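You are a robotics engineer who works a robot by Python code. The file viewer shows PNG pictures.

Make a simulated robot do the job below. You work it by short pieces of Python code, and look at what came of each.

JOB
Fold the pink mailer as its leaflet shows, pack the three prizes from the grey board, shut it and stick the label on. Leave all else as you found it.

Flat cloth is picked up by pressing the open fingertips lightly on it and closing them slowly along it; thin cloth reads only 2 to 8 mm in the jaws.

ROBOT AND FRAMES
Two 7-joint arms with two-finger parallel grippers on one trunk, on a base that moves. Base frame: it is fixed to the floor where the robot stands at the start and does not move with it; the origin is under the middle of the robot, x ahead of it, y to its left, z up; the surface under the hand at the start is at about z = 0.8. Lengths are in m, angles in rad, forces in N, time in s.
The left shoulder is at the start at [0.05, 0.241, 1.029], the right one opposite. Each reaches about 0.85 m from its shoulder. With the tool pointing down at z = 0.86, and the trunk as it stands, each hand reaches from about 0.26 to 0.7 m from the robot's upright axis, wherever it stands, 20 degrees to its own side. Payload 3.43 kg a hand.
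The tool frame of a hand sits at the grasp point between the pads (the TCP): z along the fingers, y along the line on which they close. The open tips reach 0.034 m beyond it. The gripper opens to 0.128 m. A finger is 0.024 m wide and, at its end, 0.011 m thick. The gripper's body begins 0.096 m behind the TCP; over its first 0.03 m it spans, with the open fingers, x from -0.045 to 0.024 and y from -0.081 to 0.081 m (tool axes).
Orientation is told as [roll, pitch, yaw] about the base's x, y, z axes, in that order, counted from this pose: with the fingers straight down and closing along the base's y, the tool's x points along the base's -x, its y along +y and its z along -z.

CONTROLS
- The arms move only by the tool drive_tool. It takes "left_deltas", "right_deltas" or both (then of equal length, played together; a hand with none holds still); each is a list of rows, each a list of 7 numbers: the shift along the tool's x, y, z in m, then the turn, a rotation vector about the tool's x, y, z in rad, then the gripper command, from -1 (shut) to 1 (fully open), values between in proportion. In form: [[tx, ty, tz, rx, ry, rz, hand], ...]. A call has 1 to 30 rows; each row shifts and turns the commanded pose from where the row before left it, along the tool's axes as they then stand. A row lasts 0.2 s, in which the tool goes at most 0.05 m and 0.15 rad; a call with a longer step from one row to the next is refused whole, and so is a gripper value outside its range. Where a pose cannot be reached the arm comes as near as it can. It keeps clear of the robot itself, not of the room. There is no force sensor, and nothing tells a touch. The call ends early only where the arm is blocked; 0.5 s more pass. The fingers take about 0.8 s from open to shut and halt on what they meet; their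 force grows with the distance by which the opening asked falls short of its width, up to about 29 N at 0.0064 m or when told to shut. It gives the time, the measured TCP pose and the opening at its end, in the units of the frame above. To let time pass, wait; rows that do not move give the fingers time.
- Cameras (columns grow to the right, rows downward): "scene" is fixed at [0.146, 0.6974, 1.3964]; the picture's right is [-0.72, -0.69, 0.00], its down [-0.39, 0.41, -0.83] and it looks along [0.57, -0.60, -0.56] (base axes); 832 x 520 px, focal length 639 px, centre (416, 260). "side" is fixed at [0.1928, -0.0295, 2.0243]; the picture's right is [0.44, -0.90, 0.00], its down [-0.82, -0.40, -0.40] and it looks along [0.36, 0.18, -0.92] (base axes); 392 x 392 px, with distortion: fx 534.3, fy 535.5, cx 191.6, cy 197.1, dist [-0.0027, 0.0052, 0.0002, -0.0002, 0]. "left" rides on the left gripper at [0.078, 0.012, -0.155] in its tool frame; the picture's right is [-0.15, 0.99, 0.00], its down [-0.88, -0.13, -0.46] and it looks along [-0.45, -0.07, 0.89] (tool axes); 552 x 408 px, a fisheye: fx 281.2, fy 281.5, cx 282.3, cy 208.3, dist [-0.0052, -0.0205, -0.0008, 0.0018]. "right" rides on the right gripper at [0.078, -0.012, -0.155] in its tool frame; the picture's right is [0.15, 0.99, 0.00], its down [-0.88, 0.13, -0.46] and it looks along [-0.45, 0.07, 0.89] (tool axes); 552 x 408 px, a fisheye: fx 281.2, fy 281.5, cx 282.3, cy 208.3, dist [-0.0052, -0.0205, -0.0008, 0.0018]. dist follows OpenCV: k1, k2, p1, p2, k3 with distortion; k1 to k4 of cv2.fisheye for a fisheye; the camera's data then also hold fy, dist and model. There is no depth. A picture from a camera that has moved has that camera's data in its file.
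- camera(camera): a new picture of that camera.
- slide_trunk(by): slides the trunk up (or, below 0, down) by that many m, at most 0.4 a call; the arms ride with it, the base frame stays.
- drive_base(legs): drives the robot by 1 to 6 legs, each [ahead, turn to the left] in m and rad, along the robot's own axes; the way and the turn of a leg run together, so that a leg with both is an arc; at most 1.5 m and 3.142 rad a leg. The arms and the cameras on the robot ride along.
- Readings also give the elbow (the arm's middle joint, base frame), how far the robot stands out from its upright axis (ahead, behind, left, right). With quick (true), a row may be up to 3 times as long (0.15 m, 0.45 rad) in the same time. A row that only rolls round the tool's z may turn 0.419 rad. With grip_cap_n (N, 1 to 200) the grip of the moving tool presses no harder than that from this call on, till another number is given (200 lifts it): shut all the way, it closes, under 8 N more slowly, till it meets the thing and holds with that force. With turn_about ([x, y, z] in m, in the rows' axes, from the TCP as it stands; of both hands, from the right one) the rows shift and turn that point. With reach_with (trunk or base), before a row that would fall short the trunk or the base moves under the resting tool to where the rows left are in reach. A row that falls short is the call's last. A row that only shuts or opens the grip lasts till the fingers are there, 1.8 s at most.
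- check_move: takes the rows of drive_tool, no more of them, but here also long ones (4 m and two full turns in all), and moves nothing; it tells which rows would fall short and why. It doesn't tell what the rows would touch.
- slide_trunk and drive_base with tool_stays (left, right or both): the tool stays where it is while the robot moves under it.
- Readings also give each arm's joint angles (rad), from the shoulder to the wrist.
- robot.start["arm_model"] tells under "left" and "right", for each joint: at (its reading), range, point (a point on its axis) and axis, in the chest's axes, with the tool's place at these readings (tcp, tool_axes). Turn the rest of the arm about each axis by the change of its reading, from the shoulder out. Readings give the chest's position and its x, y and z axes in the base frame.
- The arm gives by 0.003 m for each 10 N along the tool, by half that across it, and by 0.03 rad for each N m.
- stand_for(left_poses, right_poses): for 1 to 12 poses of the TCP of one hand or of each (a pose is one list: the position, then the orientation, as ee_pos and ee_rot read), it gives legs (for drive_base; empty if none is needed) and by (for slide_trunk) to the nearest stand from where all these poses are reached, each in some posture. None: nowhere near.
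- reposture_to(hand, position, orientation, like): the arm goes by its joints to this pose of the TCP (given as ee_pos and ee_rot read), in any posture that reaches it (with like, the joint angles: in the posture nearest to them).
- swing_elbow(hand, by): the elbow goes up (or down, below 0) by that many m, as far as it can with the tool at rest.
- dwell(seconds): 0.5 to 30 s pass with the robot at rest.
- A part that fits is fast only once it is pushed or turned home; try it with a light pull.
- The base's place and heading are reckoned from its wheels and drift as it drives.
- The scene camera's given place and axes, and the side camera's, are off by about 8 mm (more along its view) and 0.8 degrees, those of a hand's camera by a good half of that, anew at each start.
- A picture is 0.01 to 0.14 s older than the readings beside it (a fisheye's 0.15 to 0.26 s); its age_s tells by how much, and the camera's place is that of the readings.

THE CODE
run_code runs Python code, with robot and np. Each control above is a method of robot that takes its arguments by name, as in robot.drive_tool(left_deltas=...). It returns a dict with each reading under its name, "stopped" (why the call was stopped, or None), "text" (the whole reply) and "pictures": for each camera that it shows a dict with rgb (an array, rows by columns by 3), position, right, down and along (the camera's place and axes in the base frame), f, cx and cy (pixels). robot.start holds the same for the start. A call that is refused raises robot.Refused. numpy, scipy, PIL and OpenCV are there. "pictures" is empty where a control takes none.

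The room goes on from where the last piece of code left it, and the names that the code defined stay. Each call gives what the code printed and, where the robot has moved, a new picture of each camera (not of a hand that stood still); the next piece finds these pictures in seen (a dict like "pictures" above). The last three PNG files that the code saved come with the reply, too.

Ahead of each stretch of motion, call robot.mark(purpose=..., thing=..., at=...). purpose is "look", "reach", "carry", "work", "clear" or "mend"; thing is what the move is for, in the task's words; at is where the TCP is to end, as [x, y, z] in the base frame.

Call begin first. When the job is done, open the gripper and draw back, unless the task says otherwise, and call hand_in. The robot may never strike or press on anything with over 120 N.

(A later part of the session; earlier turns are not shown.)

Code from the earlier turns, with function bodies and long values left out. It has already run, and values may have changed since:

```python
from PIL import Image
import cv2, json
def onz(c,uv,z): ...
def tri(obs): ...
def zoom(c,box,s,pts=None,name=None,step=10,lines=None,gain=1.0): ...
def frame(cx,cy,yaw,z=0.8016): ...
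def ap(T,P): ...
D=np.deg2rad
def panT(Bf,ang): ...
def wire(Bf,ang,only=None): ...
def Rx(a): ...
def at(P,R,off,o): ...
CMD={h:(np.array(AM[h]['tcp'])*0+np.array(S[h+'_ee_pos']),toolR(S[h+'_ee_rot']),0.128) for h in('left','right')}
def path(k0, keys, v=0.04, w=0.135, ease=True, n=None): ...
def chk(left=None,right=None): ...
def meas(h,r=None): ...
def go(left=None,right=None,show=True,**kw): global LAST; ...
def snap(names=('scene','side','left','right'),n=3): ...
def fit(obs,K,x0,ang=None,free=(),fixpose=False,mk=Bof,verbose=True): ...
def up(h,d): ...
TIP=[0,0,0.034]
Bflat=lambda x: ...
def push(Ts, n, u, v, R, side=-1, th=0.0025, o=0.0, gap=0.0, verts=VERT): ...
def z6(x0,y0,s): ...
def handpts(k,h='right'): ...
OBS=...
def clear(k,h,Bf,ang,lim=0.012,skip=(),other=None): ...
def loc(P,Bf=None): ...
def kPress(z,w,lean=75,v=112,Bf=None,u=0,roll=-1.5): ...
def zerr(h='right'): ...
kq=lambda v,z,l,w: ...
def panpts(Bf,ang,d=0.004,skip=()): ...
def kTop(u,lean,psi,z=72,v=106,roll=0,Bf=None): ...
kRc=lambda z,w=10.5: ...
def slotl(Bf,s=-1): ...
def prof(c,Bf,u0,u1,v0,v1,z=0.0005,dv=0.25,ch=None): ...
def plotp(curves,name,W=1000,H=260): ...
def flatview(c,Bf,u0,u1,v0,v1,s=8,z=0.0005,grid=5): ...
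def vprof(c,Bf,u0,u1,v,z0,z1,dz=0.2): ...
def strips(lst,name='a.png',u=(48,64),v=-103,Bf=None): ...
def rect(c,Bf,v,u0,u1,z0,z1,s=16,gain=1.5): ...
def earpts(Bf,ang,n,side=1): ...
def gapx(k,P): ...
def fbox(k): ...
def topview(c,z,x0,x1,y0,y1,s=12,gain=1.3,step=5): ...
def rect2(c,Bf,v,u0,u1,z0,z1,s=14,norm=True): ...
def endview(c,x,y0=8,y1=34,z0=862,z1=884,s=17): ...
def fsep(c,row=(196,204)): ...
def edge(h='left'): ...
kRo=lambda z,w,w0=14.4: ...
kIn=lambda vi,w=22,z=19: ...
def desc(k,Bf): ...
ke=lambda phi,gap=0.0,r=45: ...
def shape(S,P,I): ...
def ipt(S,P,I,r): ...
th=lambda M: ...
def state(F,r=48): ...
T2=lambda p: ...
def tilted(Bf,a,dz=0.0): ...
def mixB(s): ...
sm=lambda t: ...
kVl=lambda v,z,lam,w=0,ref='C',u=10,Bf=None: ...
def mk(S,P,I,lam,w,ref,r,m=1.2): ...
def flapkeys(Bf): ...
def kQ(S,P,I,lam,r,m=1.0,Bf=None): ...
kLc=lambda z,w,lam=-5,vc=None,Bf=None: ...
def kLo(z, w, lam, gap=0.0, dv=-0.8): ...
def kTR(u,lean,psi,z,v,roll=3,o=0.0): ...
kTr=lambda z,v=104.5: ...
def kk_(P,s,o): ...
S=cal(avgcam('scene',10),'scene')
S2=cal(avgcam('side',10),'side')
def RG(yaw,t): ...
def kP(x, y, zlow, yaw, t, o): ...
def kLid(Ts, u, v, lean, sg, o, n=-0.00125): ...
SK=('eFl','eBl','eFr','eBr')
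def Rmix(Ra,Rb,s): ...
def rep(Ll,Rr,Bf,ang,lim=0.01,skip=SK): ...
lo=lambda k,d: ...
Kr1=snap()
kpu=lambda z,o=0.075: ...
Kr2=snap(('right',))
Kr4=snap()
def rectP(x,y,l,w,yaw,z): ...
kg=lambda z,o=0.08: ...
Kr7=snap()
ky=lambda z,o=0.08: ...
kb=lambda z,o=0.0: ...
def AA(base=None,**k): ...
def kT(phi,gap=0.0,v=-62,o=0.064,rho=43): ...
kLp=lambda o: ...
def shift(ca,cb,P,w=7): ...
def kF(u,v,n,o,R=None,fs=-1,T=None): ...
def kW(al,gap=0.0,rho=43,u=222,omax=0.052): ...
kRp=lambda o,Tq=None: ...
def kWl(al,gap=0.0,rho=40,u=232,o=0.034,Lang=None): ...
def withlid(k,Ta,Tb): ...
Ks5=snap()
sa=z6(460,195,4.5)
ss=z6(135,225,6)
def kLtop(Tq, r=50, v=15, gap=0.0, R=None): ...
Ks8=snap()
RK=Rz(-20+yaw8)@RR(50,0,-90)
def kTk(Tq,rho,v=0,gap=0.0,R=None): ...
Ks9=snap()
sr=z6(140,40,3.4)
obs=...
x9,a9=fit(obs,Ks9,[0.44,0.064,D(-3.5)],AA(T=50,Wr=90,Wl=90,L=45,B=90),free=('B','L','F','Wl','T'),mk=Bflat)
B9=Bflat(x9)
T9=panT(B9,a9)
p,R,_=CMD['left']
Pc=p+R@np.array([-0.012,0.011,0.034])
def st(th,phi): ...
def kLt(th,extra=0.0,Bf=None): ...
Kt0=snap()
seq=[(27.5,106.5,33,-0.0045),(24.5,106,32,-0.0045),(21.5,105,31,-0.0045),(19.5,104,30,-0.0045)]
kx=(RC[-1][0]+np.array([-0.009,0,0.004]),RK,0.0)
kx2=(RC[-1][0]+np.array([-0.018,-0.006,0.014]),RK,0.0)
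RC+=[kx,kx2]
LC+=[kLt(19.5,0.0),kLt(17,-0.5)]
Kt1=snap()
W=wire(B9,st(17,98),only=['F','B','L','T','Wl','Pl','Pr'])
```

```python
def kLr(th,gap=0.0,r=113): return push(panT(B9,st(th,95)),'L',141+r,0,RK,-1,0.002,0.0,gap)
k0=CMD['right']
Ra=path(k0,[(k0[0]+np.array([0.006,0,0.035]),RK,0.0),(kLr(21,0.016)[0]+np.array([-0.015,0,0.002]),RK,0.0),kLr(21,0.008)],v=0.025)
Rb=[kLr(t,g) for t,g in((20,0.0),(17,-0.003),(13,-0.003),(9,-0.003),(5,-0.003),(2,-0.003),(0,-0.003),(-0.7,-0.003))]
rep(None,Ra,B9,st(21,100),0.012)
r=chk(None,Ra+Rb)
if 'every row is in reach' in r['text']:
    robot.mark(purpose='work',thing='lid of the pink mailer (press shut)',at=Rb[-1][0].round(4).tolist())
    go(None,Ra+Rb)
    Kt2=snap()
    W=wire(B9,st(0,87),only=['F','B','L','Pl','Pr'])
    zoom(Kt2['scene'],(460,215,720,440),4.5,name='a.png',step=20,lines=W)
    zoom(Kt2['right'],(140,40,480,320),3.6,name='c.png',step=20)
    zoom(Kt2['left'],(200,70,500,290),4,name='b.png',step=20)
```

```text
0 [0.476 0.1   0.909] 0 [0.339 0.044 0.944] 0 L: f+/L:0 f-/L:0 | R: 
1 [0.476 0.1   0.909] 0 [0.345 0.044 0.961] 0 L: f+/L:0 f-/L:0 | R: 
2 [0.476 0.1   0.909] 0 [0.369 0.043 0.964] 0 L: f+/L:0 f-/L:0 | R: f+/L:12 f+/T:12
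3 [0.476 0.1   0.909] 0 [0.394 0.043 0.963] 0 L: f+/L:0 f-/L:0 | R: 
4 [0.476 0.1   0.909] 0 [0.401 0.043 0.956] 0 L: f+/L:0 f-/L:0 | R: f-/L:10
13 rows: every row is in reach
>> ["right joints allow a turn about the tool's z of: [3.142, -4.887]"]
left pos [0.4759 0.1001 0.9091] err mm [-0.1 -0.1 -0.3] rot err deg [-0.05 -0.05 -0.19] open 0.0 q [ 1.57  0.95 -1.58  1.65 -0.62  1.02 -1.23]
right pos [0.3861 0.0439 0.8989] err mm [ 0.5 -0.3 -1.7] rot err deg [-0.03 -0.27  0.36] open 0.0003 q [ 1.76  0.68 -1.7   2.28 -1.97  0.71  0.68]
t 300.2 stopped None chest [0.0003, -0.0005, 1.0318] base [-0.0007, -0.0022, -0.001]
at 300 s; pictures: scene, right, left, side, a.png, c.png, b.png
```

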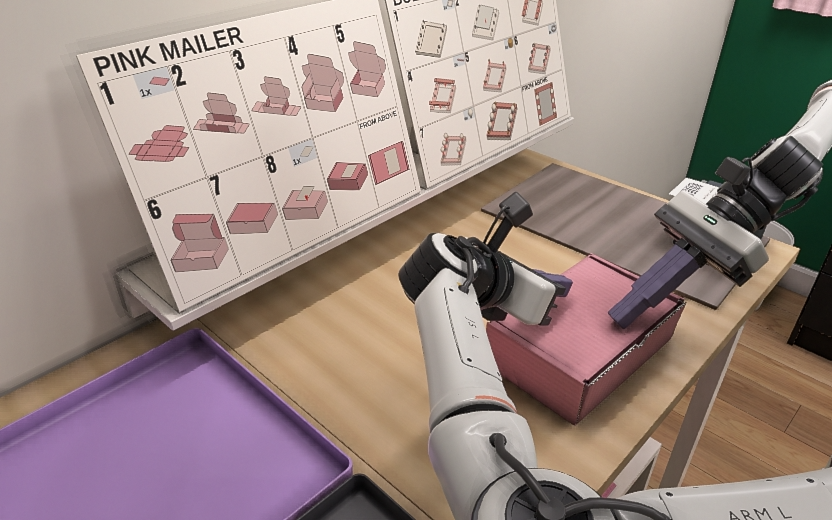

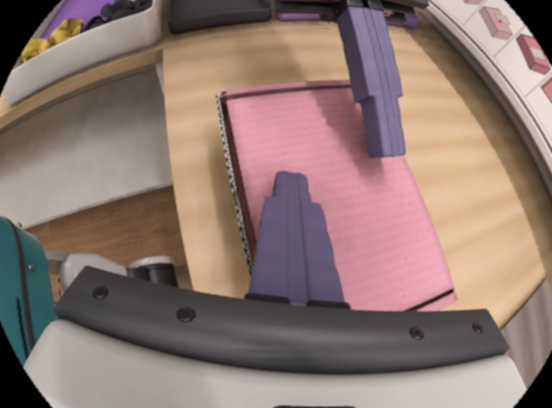

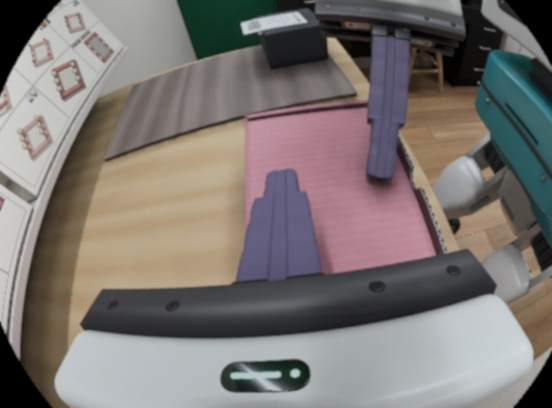

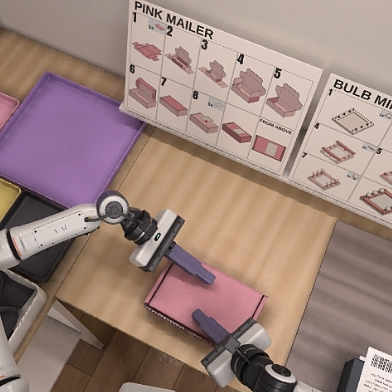

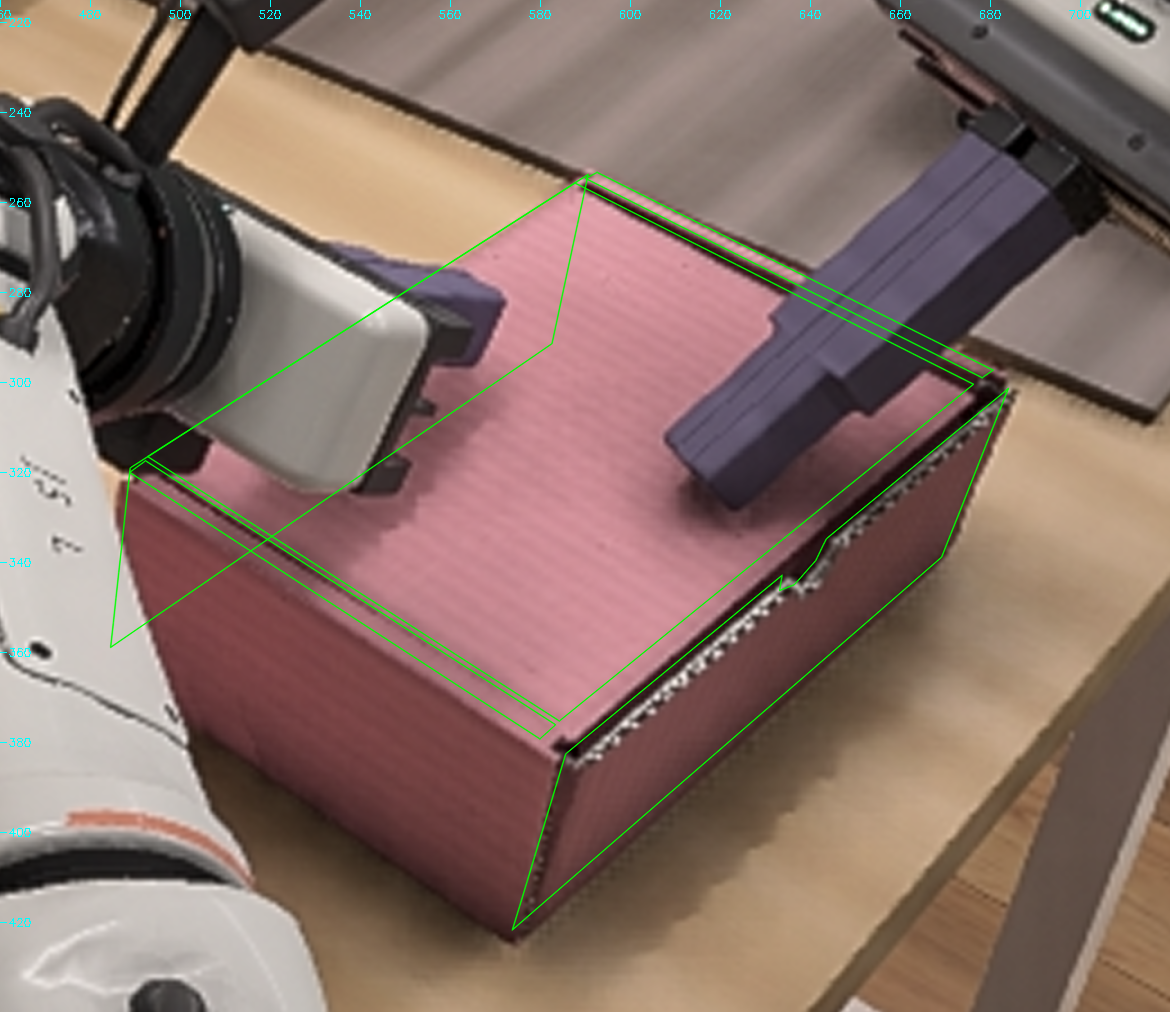

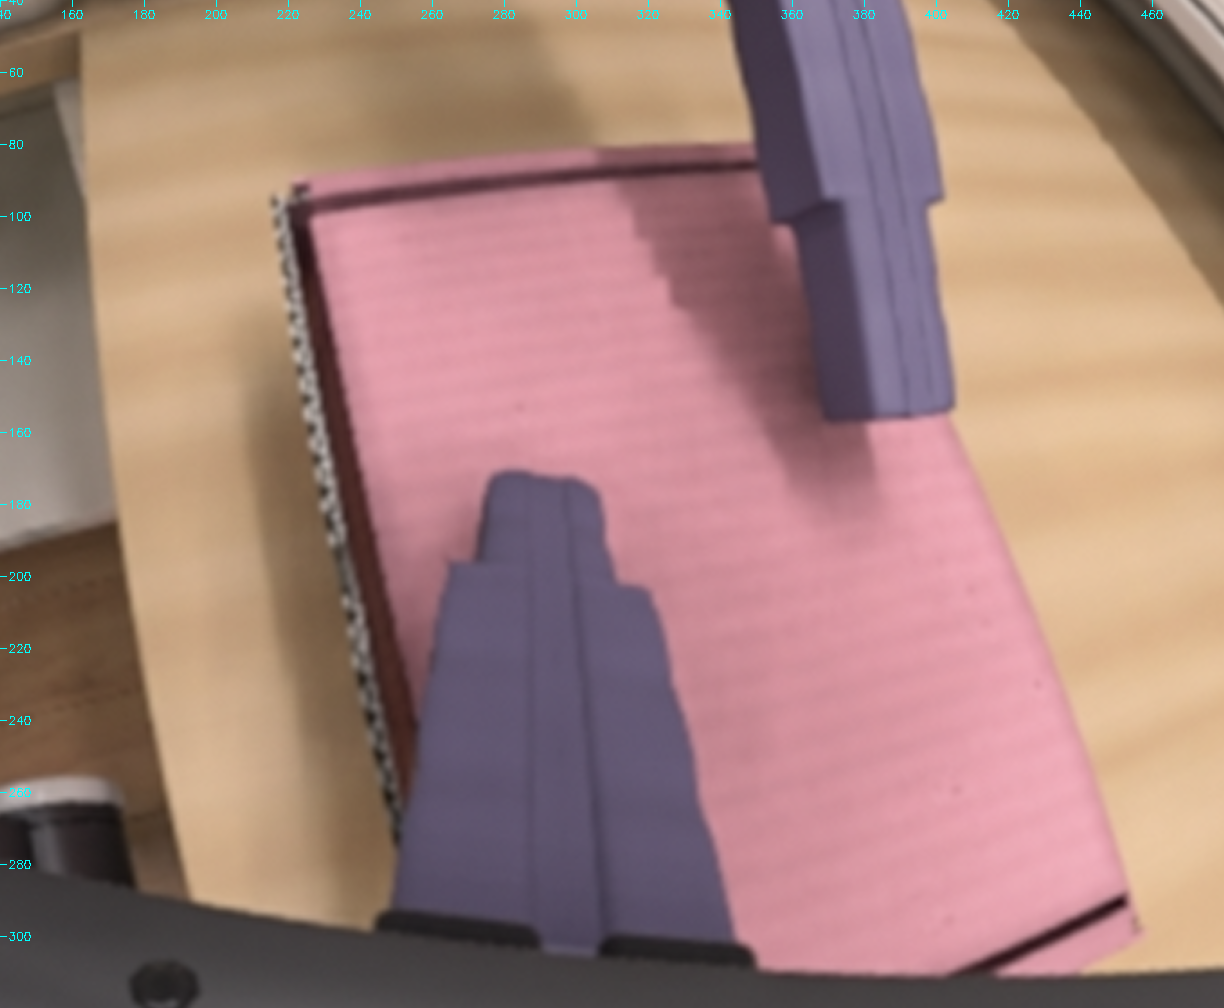

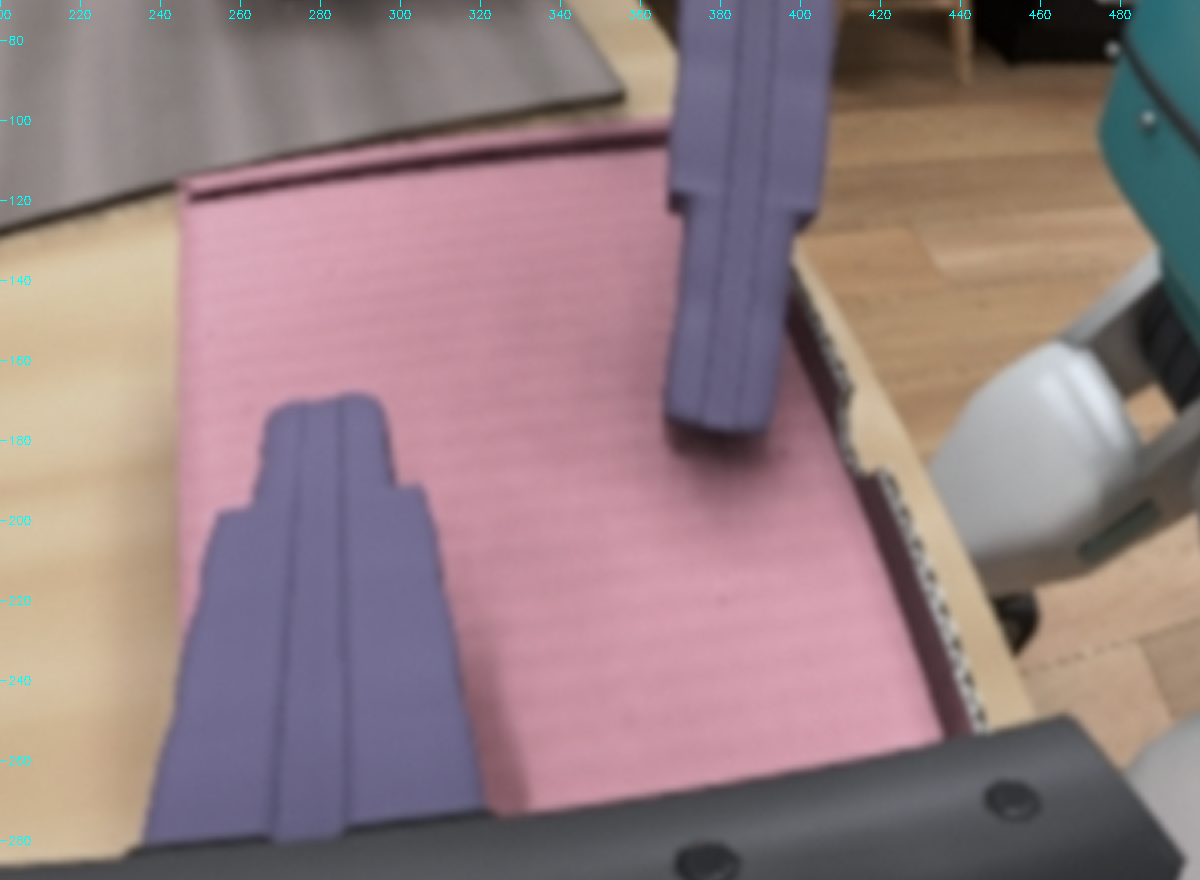

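```python
zoom(Kr2['right'],(0,0,290,270),4,name='a.png',step=20,gain=1.3)
zoom(Kr1['right'],(50,0,300,220),4.5,name='b.png',step=20,gain=1.3)
i1=zoom(Kr4['right'],(30,0,170,100),5,step=10); i2=zoom(Ks8['left'],(240,10,340,90),7,step=10,gain=1.3)
i3=zoom(Ks9['scene'],(660,170,720,220),10,step=10,gain=1.3);i4=zoom(Kr7['scene'],(660,170,790,275),5.3,step=10,gain=1.3)
im=np.zeros((1130,1400,3),np.uint8)
for i,(y,x) in zip((i1,i2,i3,i4),((0,0),(0,700),(565,0),(565,700))): im[y:y+i.shape[0],x:x+i.shape[1]]=i
Image.fromarray(im).save('c.png')
```

```text
at 300 s; pictures: a.png, b.png, c.png
```

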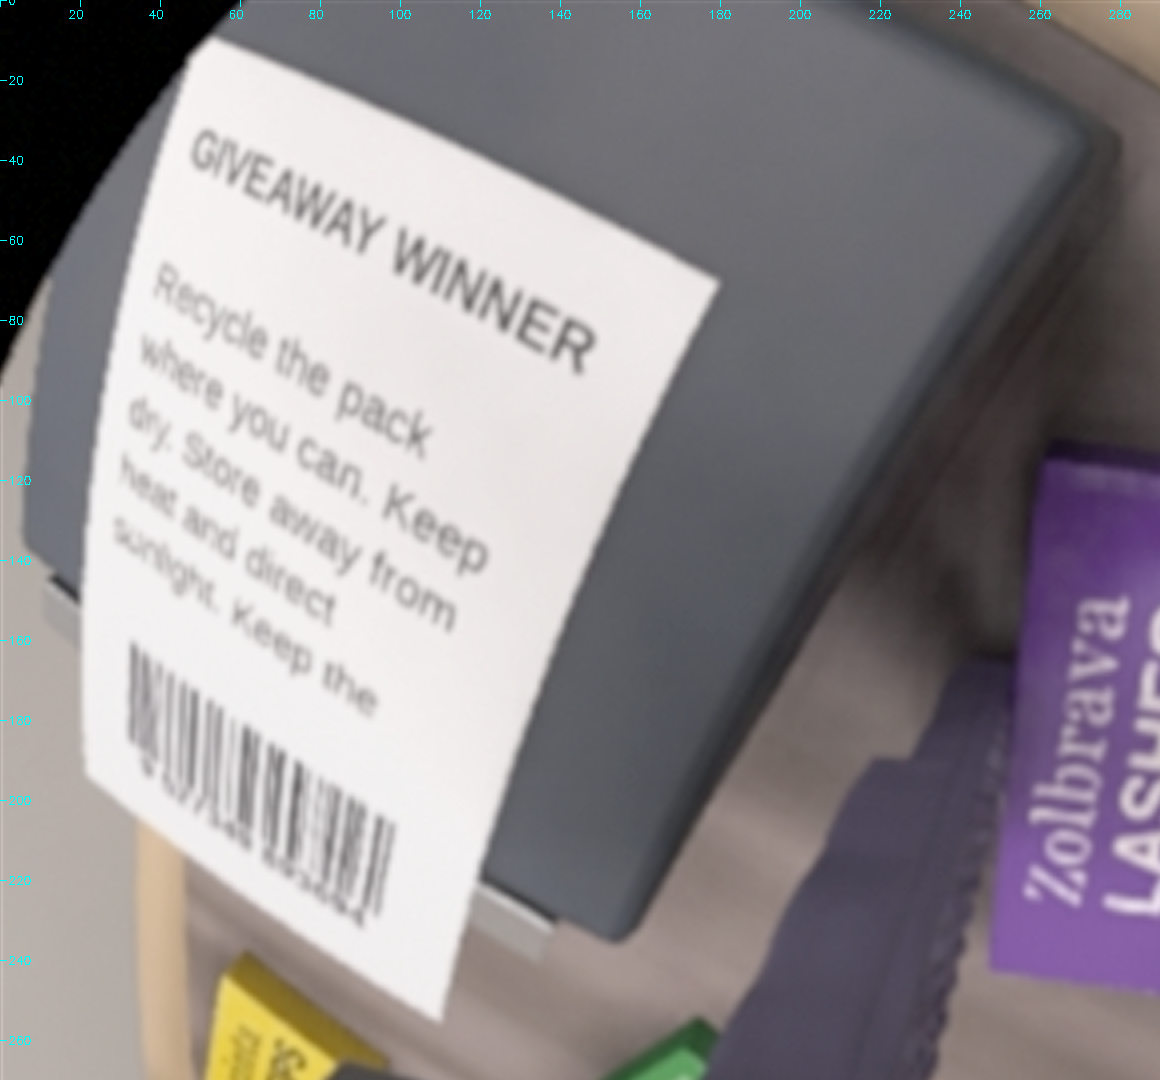

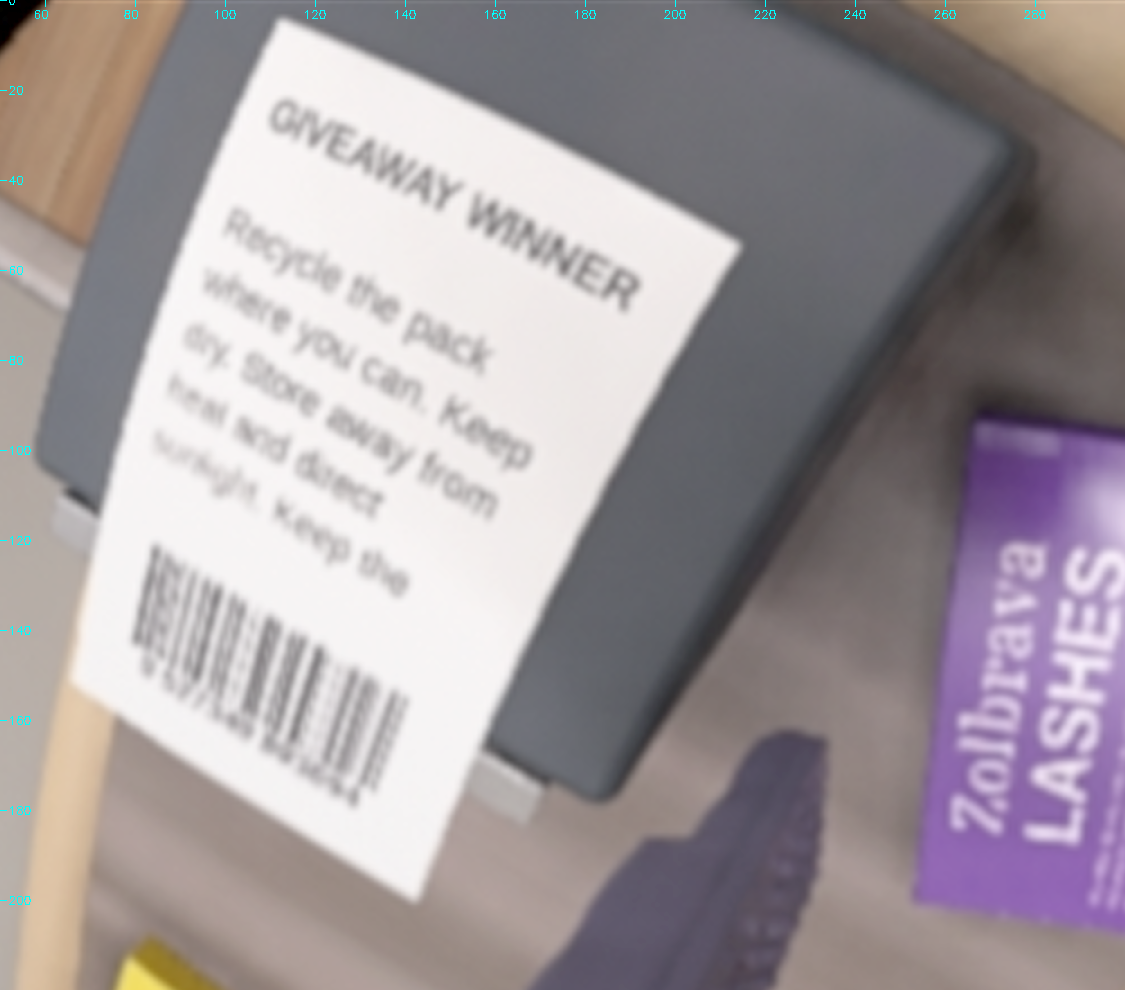

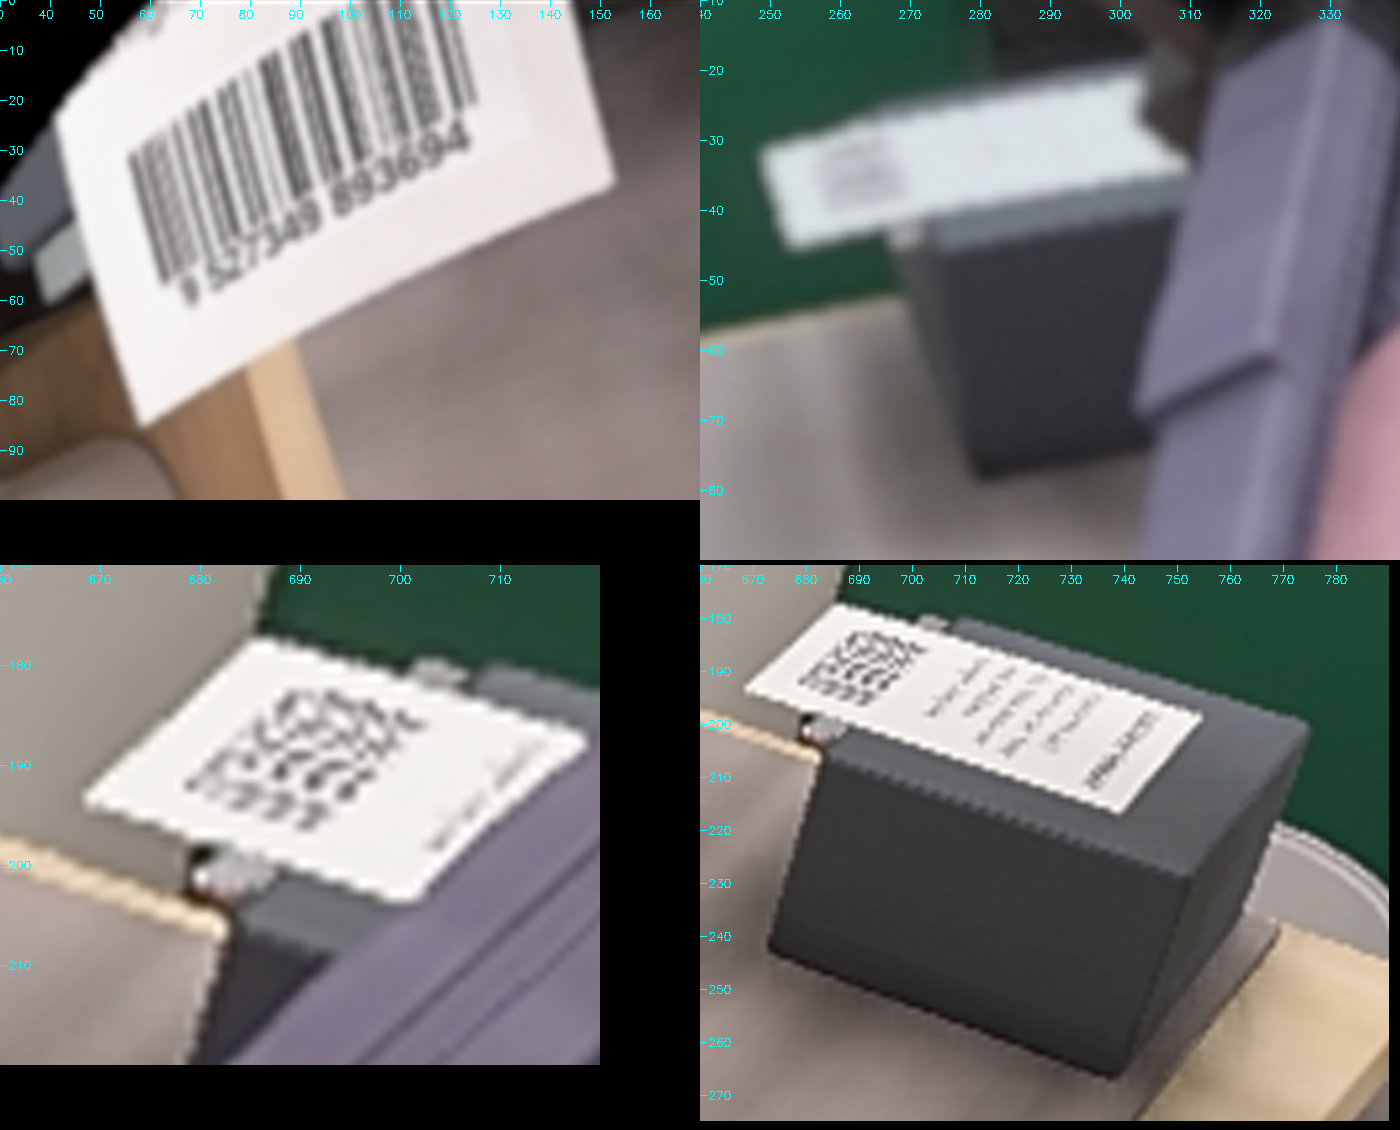

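```python
r2=z6(0,0,4); r1=z6(50,0,4.5); r4=z6(30,0,5); l8=lambda a,b:(240+(a-700)/7,10+b/7); s7=lambda a,b:(660+(a-700)/5.3,170+(b-565)/5.3)
c2,c1,c4,cl,cs=Kr2['right'],Kr1['right'],Kr4['right'],Ks8['left'],Kr7['scene']
pts={'farL':[(c2,r2(442,1023)),(c1,r1(418,904)),(c4,r4(617,184)),(cl,l8(790,250)),(cs,s7(744,689)),(S2,(368.7,346.2))],
'farR':[(c2,r2(84,775)),(c1,r1(69,682)),(c4,r4(142,428)),(cl,l8(758,148)),(cs,s7(839,603))],
'nearL':[(c2,r2(721,281)),(c1,r1(743,243)),(cs,s7(1123,815))],
'nearR':[(c1,r1(279,17)),(cs,s7(1203,713))],
'barL':[(c2,r2(541,961)),(c1,r1(527,823)),(cs,s7(806,722))],
'barR':[(c2,r2(43,622)),(c1,r1(54,533)),(c4,r4(46,303))],
'dispFarL':[(c2,r2(622,935)),(c1,r1(603,797)),(cs,s7(828,758))],
'dispFarR':[(c2,r2(24,545)),(c1,r1(37,462))],
'dispNearL':[(c2,r2(1085,135)),(c1,r1(1015,152)),(cs,s7(1188,880))]}
LB={}
for n,o in pts.items():
    X,res=tri(o); LB[n]=X; print(n,X.round(4),[r.tolist() for r in res])
for a,b in(('farL','farR'),('nearL','nearR'),('farL','nearL'),('farR','nearR')): d=LB[a]-LB[b]; print(a,b,np.linalg.norm(d).round(4),np.rad2deg(np.arctan2(d[1],d[0])).round(1))
print(onz(c1,[r1(37,462),r1(54,533),r1(279,17),r1(69,682)],0.877).round(4))
```

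```text
farL [ 0.4983 -0.2809  0.8799] [[0.6, -2.2], [1.3, -0.2], [-3.2, -4.2], [-0.8, -0.8], [-1.2, 0.4], [0.2, -0.7]]
farR [ 0.5029 -0.3579  0.8804] [[0.5, -1.5], [0.5, 1.0], [-4.0, -1.7], [-0.3, 0.3], [-1.3, 0.0]]
nearL [ 0.3832 -0.2879  0.8812] [[0.4, -3.2], [1.0, -0.0], [-0.8, -0.5]]
nearR [ 0.3874 -0.3638  0.8826] [[0.2, -0.3], [-0.1, -0.1]]
barL [ 0.4716 -0.2712  0.8825] [[-1.4, -0.4], [0.3, 1.4], [0.3, 0.5]]
barR [ 0.4813 -0.372   0.8777] [[1.9, -1.6], [-0.5, 1.4], [-1.4, 0.5]]
dispFarL [ 0.4611 -0.2633  0.8793] [[-0.5, -1.7], [1.3, 0.1], [-0.3, -0.6]]
dispFarR [ 0.4673 -0.3763  0.8821] [[-0.3, -0.7], [0.2, 0.6]]
dispNearL [ 0.356  -0.269   0.8784] [[0.1, -1.0], [0.5, -0.4], [-0.4, -0.1]]
farL farR 0.0771 93.4
nearL nearR 0.0761 93.2
farL nearL 0.1153 3.4
farR nearR 0.1157 2.9
[[ 0.4708 -0.3805  0.877 ]
 [ 0.4806 -0.3723  0.877 ]
 [ 0.3889 -0.3676  0.877 ]
 [ 0.5058 -0.3608  0.877 ]]
at 300 s; pictures: none, as the robot has not moved
```

```python
def RLab(psi,s=1,pitch=0):
    z=np.array([np.sin(D(psi))*np.cos(D(pitch)),np.cos(D(psi))*np.cos(D(pitch)),-np.sin(D(pitch))]); x=s*np.array([np.cos(D(psi)),-np.sin(D(psi)),0]); return np.c_[x,np.cross(z,x),z]
def kLab(psi,adv,o,z=0.8803,clr=0.0035,s=1,pitch=0):
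    # near edge of the finger passes clr beside the bar's corner; tip adv beyond that corner
    R=RLab(psi,s,0); C=np.array([0.481,-0.372,z]); xo=R[:,0]*s
    return at(C+xo*(clr+0.012)+R[:,2]*adv,RLab(psi,s,pitch),TIP,o)
OBS['disp']=(0.354,0.469,-0.384,-0.26,0.8,0.881); OBS['bar']=(0.465,0.481,-0.373,-0.27,0.868,0.881); OBS['label']=(0.383,0.503,-0.365,-0.28,0.879,0.882)
k0=CMD['right']
for psi in(10,15,20):
  for s in(1,-1):
    kpre=kLab(psi,0.0,0.03,s=s,clr=0.008); kg_=kLab(psi,0.045,0.03,s=s)
    keys=[up('right',[0,-0.01,0.04]),(np.array([0.43,-0.15,0.99]),Rmix(k0[1],kpre[1],0.3),0.01),(np.array([0.49,-0.34,0.98]),Rmix(k0[1],kpre[1],0.7),0.03),(kpre[0]+np.array([0.005,0,0.045]),kpre[1],0.03),kpre,kg_]
    P=path(k0,keys,v=0.04,w=0.14); print(psi,s,kg_[0].round(3)); chk(None,P)
```

```text
10 1 [ 0.498 -0.364  0.88 ]
18 rows: every row is in reach
10 -1 [ 0.498 -0.364  0.88 ]
19 rows: right hand would fall short: row 17 (row 17: joint 6, 7 at its end (1 is at the shoulder); short by 0.022 m and 0.0 rad; another posture of the arm reaches the last pose; with reach_with the robot looks for a place from which the rows are in reach)
15 1 [ 0.499 -0.365  0.88 ]
18 rows: every row is in reach
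15 -1 [ 0.499 -0.365  0.88 ]
18 rows: every row is in reach
20 1 [ 0.499 -0.367  0.88 ]
18 rows: every row is in reach
20 -1 [ 0.499 -0.367  0.88 ]
18 rows: every row is in reach
at 300 s; pictures: scene, side
```

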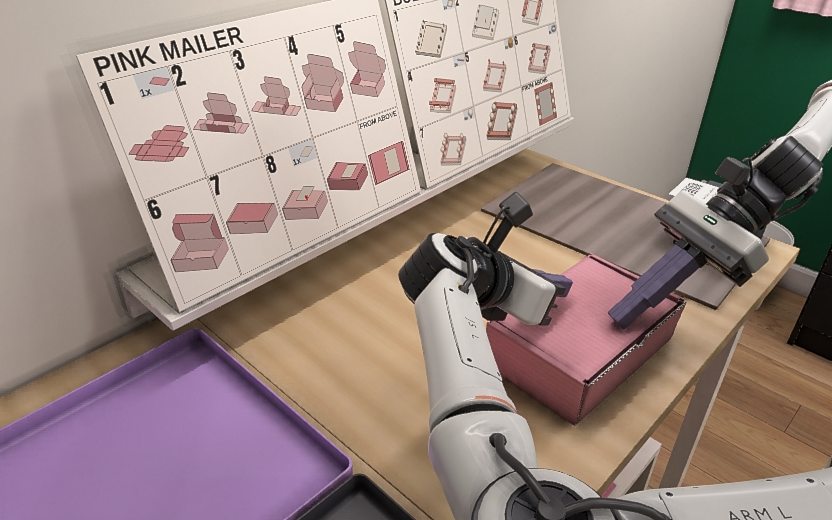

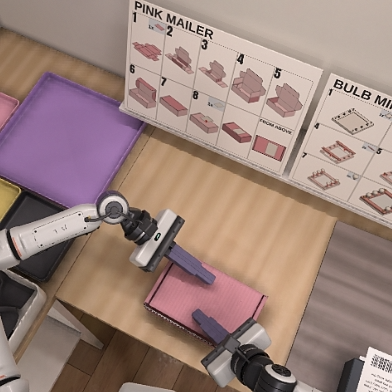

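```python
print('green wall foot',onz(Kt2['scene'],[(790,267),(812,276)],0.0).round(2),'bin',onz(Kt2['scene'],[(780,232)],0.3).round(2))
c=Ks5['right']; Image.fromarray(np.hstack([zoom(c,(400,110,500,220),6),cv2.resize(zoom(Kr1['left'],(50,70,120,160),8),(513,660))])).save('a.png')
zoom(S,(360,135,415,190),16,name='b.png')
def Tm(p,R): T=np.eye(4); T[:3,:3]=R; T[:3,3]=p; return T
Lf0=frame(0.443,-0.3226,D(3.2),0.8803)
def Ltgt(h,roll,v=-0.02,u=0.0015,zl=0.8735):
    # label over the lid: its left long edge h above the lid, rolled up about that edge
    Bq=B9.copy(); Bq[2,3]=zl
    return Bq@Tm([u,v+0.038,h],Rx(-roll))@Tm([0,-0.038,0],np.eye(3))
kG=lambda o: kLab(12,0.042,o)
kH=lambda T,o=0.0: withlid(kG(o),Lf0,T)
kpre=kLab(12,0.0,0.03,clr=0.008)
for roll in(10,12,14,16):
    k=kH(Ltgt(0,roll)); H=handpts((k[0],k[1],0.0005)); print(roll,k[0].round(4),'lowest finger over lid',round((np.vstack([H['f+'],H['f-']])[:,2].min()-0.8735)*1000,1),'body',H['body'][:,2].min().round(3),clear(k,'right',B9,st(0,87),0.02,skip=SK))
keys=[up('right',[0,-0.01,0.04]),(np.array([0.43,-0.15,0.99]),Rmix(k0[1],kpre[1],0.3),0.01),(np.array([0.49,-0.34,0.98]),Rmix(k0[1],kpre[1],0.7),0.03),(kpre[0]+np.array([0.005,0,0.045]),kpre[1],0.03),kpre]
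Ra=path(k0,keys,v=0.04,w=0.14)
rep(None,Ra,B9,st(0,87),0.03)
kl=kG(0.0); kl=(kl[0]+np.array([0.005,0,0.04]),kl[1],0.0)
Rc=path(kl,[(np.array([0.5,-0.3,0.985]),kH(Ltgt(0,12))[1],0.0),(np.array([0.49,-0.12,0.97]),kH(Ltgt(0,12))[1],0.0),kH(Ltgt(0.02,12)),kH(Ltgt(0,12))],v=0.045)
rep(None,Rc,B9,st(0,87),0.03)
chk(None,Ra[::2]+[kpre,kG(0.03),kl]+Rc)
```

```text
green wall foot [[ 0.49 -1.72  0.  ]
 [ 0.41 -1.72  0.  ]] bin [[ 0.51 -1.39  0.3 ]]
10 [ 0.4873 -0.0047  0.8884] lowest finger over lid -3.7 body 0.823 f+/B:1 f+/L:0 f+/Wr:4 f+/Sr:3 f+/Pr:3 f+/Ir:3 f-/B:11 f-/L:10 wrist/disp:5 wrist/label:7
12 [ 0.4874 -0.0042  0.8913] lowest finger over lid -0.6 body 0.829 f+/B:3 f+/L:1 f+/Wr:8 f+/Sr:4 f+/Pr:4 f+/Ir:7 f-/B:13 f-/L:12 wrist/disp:17 wrist/label:20
14 [ 0.4874 -0.0035  0.8943] lowest finger over lid 1.1 body 0.835 f+/B:5 f+/L:3 f+/Wr:12 f+/Sr:8 f+/Pr:8 f+/Ir:11 f-/B:15 f-/L:14
16 [ 0.4875 -0.0027  0.8971] lowest finger over lid 2.9 body 0.842 f+/B:6 f+/L:5 f+/Wr:16 f+/Sr:12 f+/Pr:12 f+/Ir:14 f-/B:17 f-/L:15
0 [0.476 0.1   0.909] 0 [0.386 0.04  0.927] 0 L: f+/L:10 f-/B:26 f-/L:10 | R: f+/L:24 f-/L:24 f-/T:27
1 [0.476 0.1   0.909] 0 [0.386 0.025 0.95 ] 0 L: f+/L:10 f-/B:26 f-/L:10 | R: 
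2 [0.476 0.1   0.909] 0 [ 0.392 -0.005  0.965] 1 L: f+/L:10 f-/B:26 f-/L:10 | R: 
3 [0.476 0.1   0.909] 0 [ 0.402 -0.044  0.977] 3 L: f+/L:10 f-/B:26 f-/L:10 | R: 
4 [0.476 0.1   0.909] 0 [ 0.413 -0.088  0.985] 6 L: f+/L:10 f-/B:26 f-/L:10 | R: 
5 [0.476 0.1   0.909] 0 [ 0.425 -0.131  0.989] 9 L: f+/L:10 f-/B:26 f-/L:10 | R: 
6 [0.476 0.1   0.909] 0 [ 0.435 -0.169  0.99 ] 12 L: f+/L:10 f-/B:26 f-/L:10 | R: 
7 [0.476 0.1   0.909] 0 [ 0.449 -0.209  0.989] 16 L: f+/L:10 f-/B:26 f-/L:10 | R: 
8 [0.476 0.1   0.909] 0 [ 0.463 -0.25   0.987] 21 L: f+/L:10 f-/B:26 f-/L:10 | R: 
9 [0.476 0.1   0.909] 0 [ 0.476 -0.289  0.985] 26 L: f+/L:10 f-/B:26 f-/L:10 | R: 
10 [0.476 0.1   0.909] 0 [ 0.486 -0.322  0.982] 29 L: f+/L:10 f-/B:26 f-/L:10 | R: 
11 [0.476 0.1   0.909] 0 [ 0.491 -0.349  0.978] 30 L: f+/L:10 f-/B:26 f-/L:10 | R: 
12 [0.476 0.1   0.909] 0 [ 0.495 -0.375  0.968] 30 L: f+/L:10 f-/B:26 f-/L:10 | R: 
13 [0.476 0.1   0.909] 0 [ 0.497 -0.397  0.952] 30 L: f+/L:10 f-/B:26 f-/L:10 | R: 
14 [0.476 0.1   0.909] 0 [ 0.498 -0.409  0.931] 30 L: f+/L:10 f-/B:26 f-/L:10 | R: f+/label:24 f+/bar:26
15 [0.476 0.1   0.909] 0 [ 0.496 -0.409  0.898] 30 L: f+/L:10 f-/B:26 f-/L:10 | R: f+/disp:20 f+/label:9 f+/bar:10
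16 [0.476 0.1   0.909] 0 [ 0.493 -0.409  0.88 ] 30 L: f+/L:10 f-/B:26 f-/L:10 | R: f+/disp:17 f+/label:16 f+/bar:8 f-/disp:22 f-/label:16 f-/bar:16
0 [0.476 0.1   0.909] 0 [ 0.502 -0.352  0.943] 0 L: f+/L:10 f-/B:26 f-/L:10 | R: 
1 [0.476 0.1   0.909] 0 [ 0.501 -0.325  0.974] 0 L: f+/L:10 f-/B:26 f-/L:10 | R: 
2 [0.476 0.1   0.909] 0 [ 0.5   -0.294  0.985] 0 L: f+/L:10 f-/B:26 f-/L:10 | R: 
3 [0.476 0.1   0.909] 0 [ 0.498 -0.259  0.984] 0 L: f+/L:10 f-/B:26 f-/L:10 | R: 
4 [0.476 0.1   0.909] 0 [ 0.495 -0.219  0.981] 0 L: f+/L:10 f-/B:26 f-/L:10 | R: 
5 [0.476 0.1   0.909] 0 [ 0.493 -0.179  0.978] 0 L: f+/L:10 f-/B:26 f-/L:10 | R: 
6 [0.476 0.1   0.909] 0 [ 0.491 -0.139  0.973] 0 L: f+/L:10 f-/B:26 f-/L:10 | R: 
7 [0.476 0.1   0.909] 0 [ 0.489 -0.101  0.966] 0 L: f+/L:10 f-/B:26 f-/L:10 | R: 
8 [0.476 0.1   0.909] 0 [ 0.488 -0.055  0.953] 0 L: f+/L:10 f-/B:26 f-/L:10 | R: 
9 [0.476 0.1   0.909] 0 [ 0.488 -0.018  0.933] 0 L: f+/L:10 f-/B:26 f-/L:10 | R: 
10 [0.476 0.1   0.909] 0 [ 0.487 -0.004  0.908] 0 L: f+/L:10 f-/B:26 f-/L:10 | R: f+/B:19 f+/L:18 f+/Wr:23 f+/Sr:19 f+/Pr:19 f+/Ir:21 f-/B:29 f-/L:28
11 [0.476 0.1   0.909] 0 [ 0.487 -0.004  0.891] 0 L: f+/L:10 f-/B:26 f-/L:10 | R: f+/B:3 f+/L:1 f+/Wr:8 f+/Sr:4 f+/Pr:4 f+/Ir:7 f-/B:13 f-/L:12 f-/Wr:27 f-/Sr:28 f-/Pr:26 f-/Ir:26 body/table:28 body/board:30 wrist/disp:17 wrist/label:20
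24 rows: every row is in reach
at 300 s; pictures: scene, side, a.png, b.png
```

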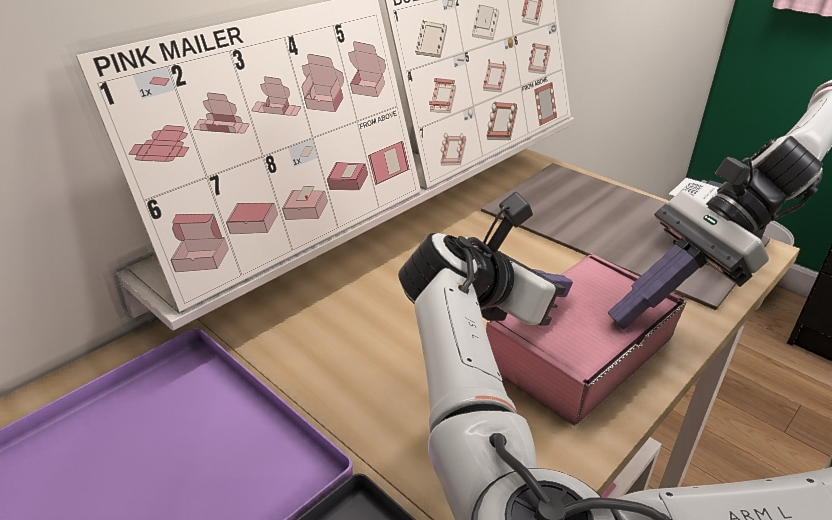

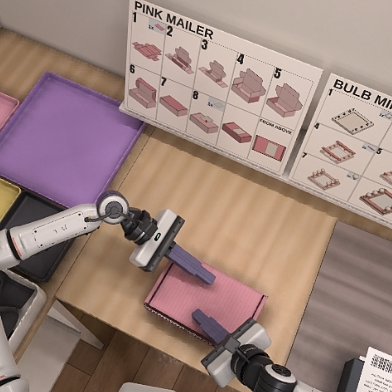

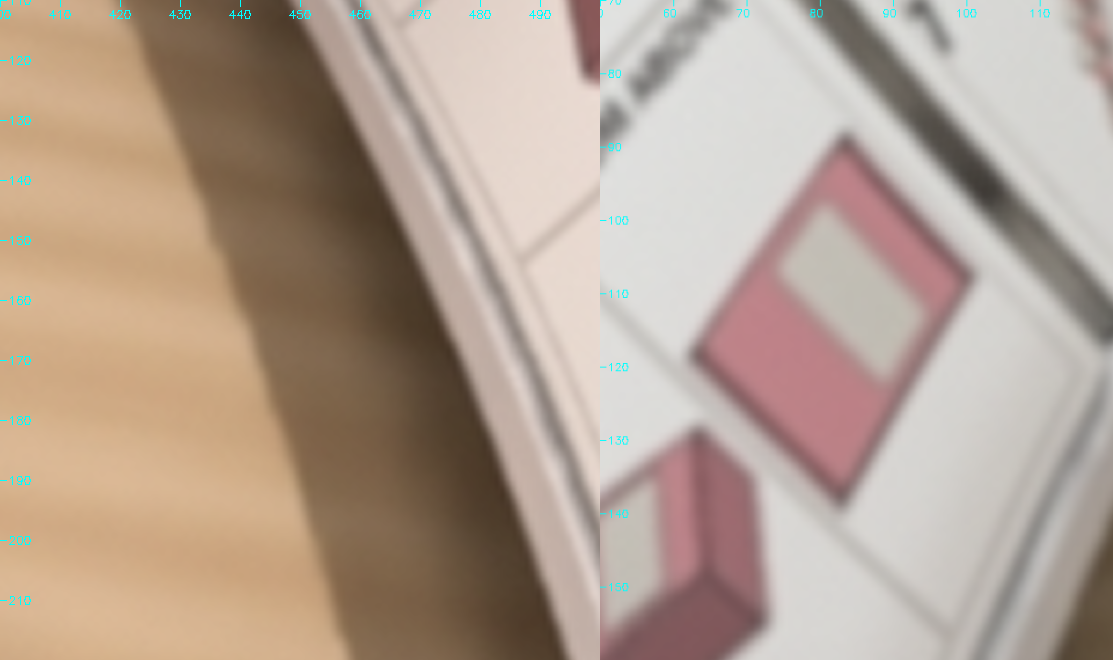

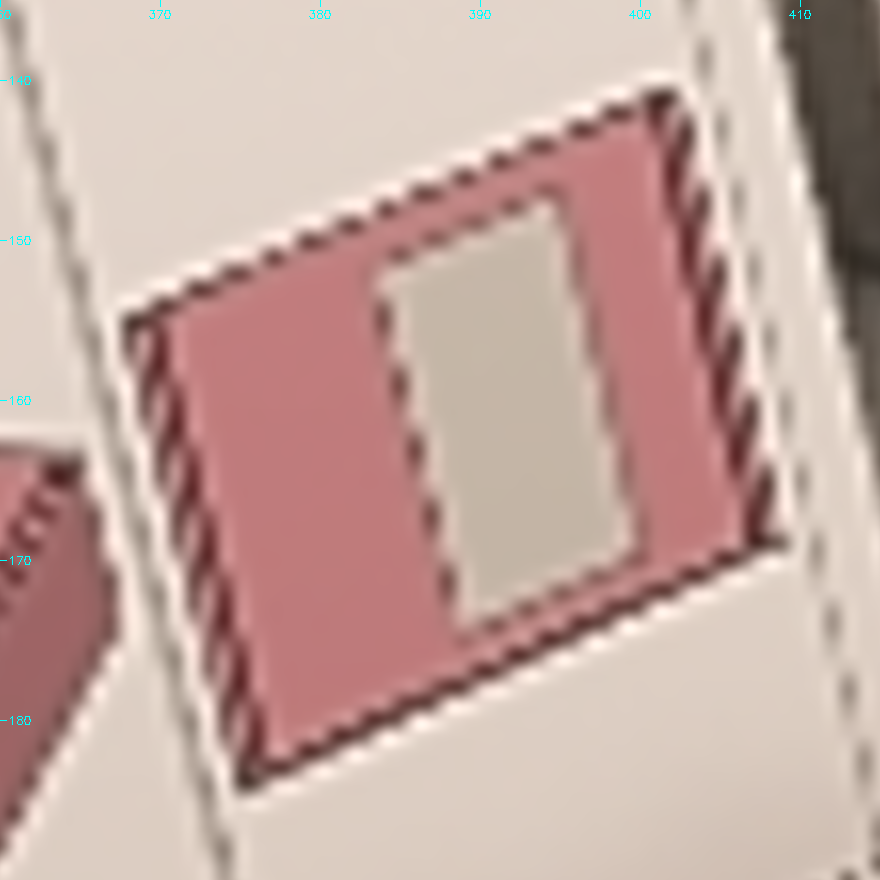

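```python
kpre=kLab(12,-0.002,0.03,clr=0.011)
keys=[up('right',[0,-0.01,0.04]),(np.array([0.43,-0.15,0.99]),Rmix(k0[1],kpre[1],0.3),0.01),(np.array([0.49,-0.34,0.975]),Rmix(k0[1],kpre[1],0.72),0.03),(kpre[0]+np.array([0.004,-0.002,0.042]),kpre[1],0.03)]
Ra=path(k0,keys,v=0.04,w=0.14)
robot.mark(purpose='reach',thing='label on its dispenser',at=kG(0)[0].round(4).tolist())
go(None,Ra)
Kv0=snap()
LQ=np.array([LB['farL'],LB['farR'],LB['nearR'],LB['nearL'],LB['farL']]); BQ=np.array([[0.4755,-0.2712,0.88],[0.481,-0.372,0.88]])
zoom(Kv0['right'],(120,20,440,320),3.6,name='a.png',step=20,lines=[LQ,BQ])
zoom(Kv0['scene'],(460,150,830,440),3.4,name='b.png',step=20)
zoom(Kv0['left'],(200,0,500,290),4,name='c.png',step=20)
```

```text
>> ["right joints allow a turn about the tool's z of: [3.316, -2.793]"]
left pos [0.4762 0.1002 0.9092] err mm [ 0.2  0.  -0.2] rot err deg [-0.05 -0.05 -0.19] open 0.0 q [ 1.57  0.95 -1.58  1.65 -0.62  1.02 -1.23]
right pos [ 0.5027 -0.4116  0.9212] err mm [ 2.7  2.4 -1.1] rot err deg [-0.09 -0.21  0.16] open 0.0297 q [ 1.24  1.14 -1.46  0.77  0.    1.74 -0.23]
t 304.0 stopped None chest [0.0004, -0.0005, 1.0338] base [-0.0007, -0.0022, -0.001]
at 304 s; pictures: scene, right, side, a.png, b.png, c.png
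```

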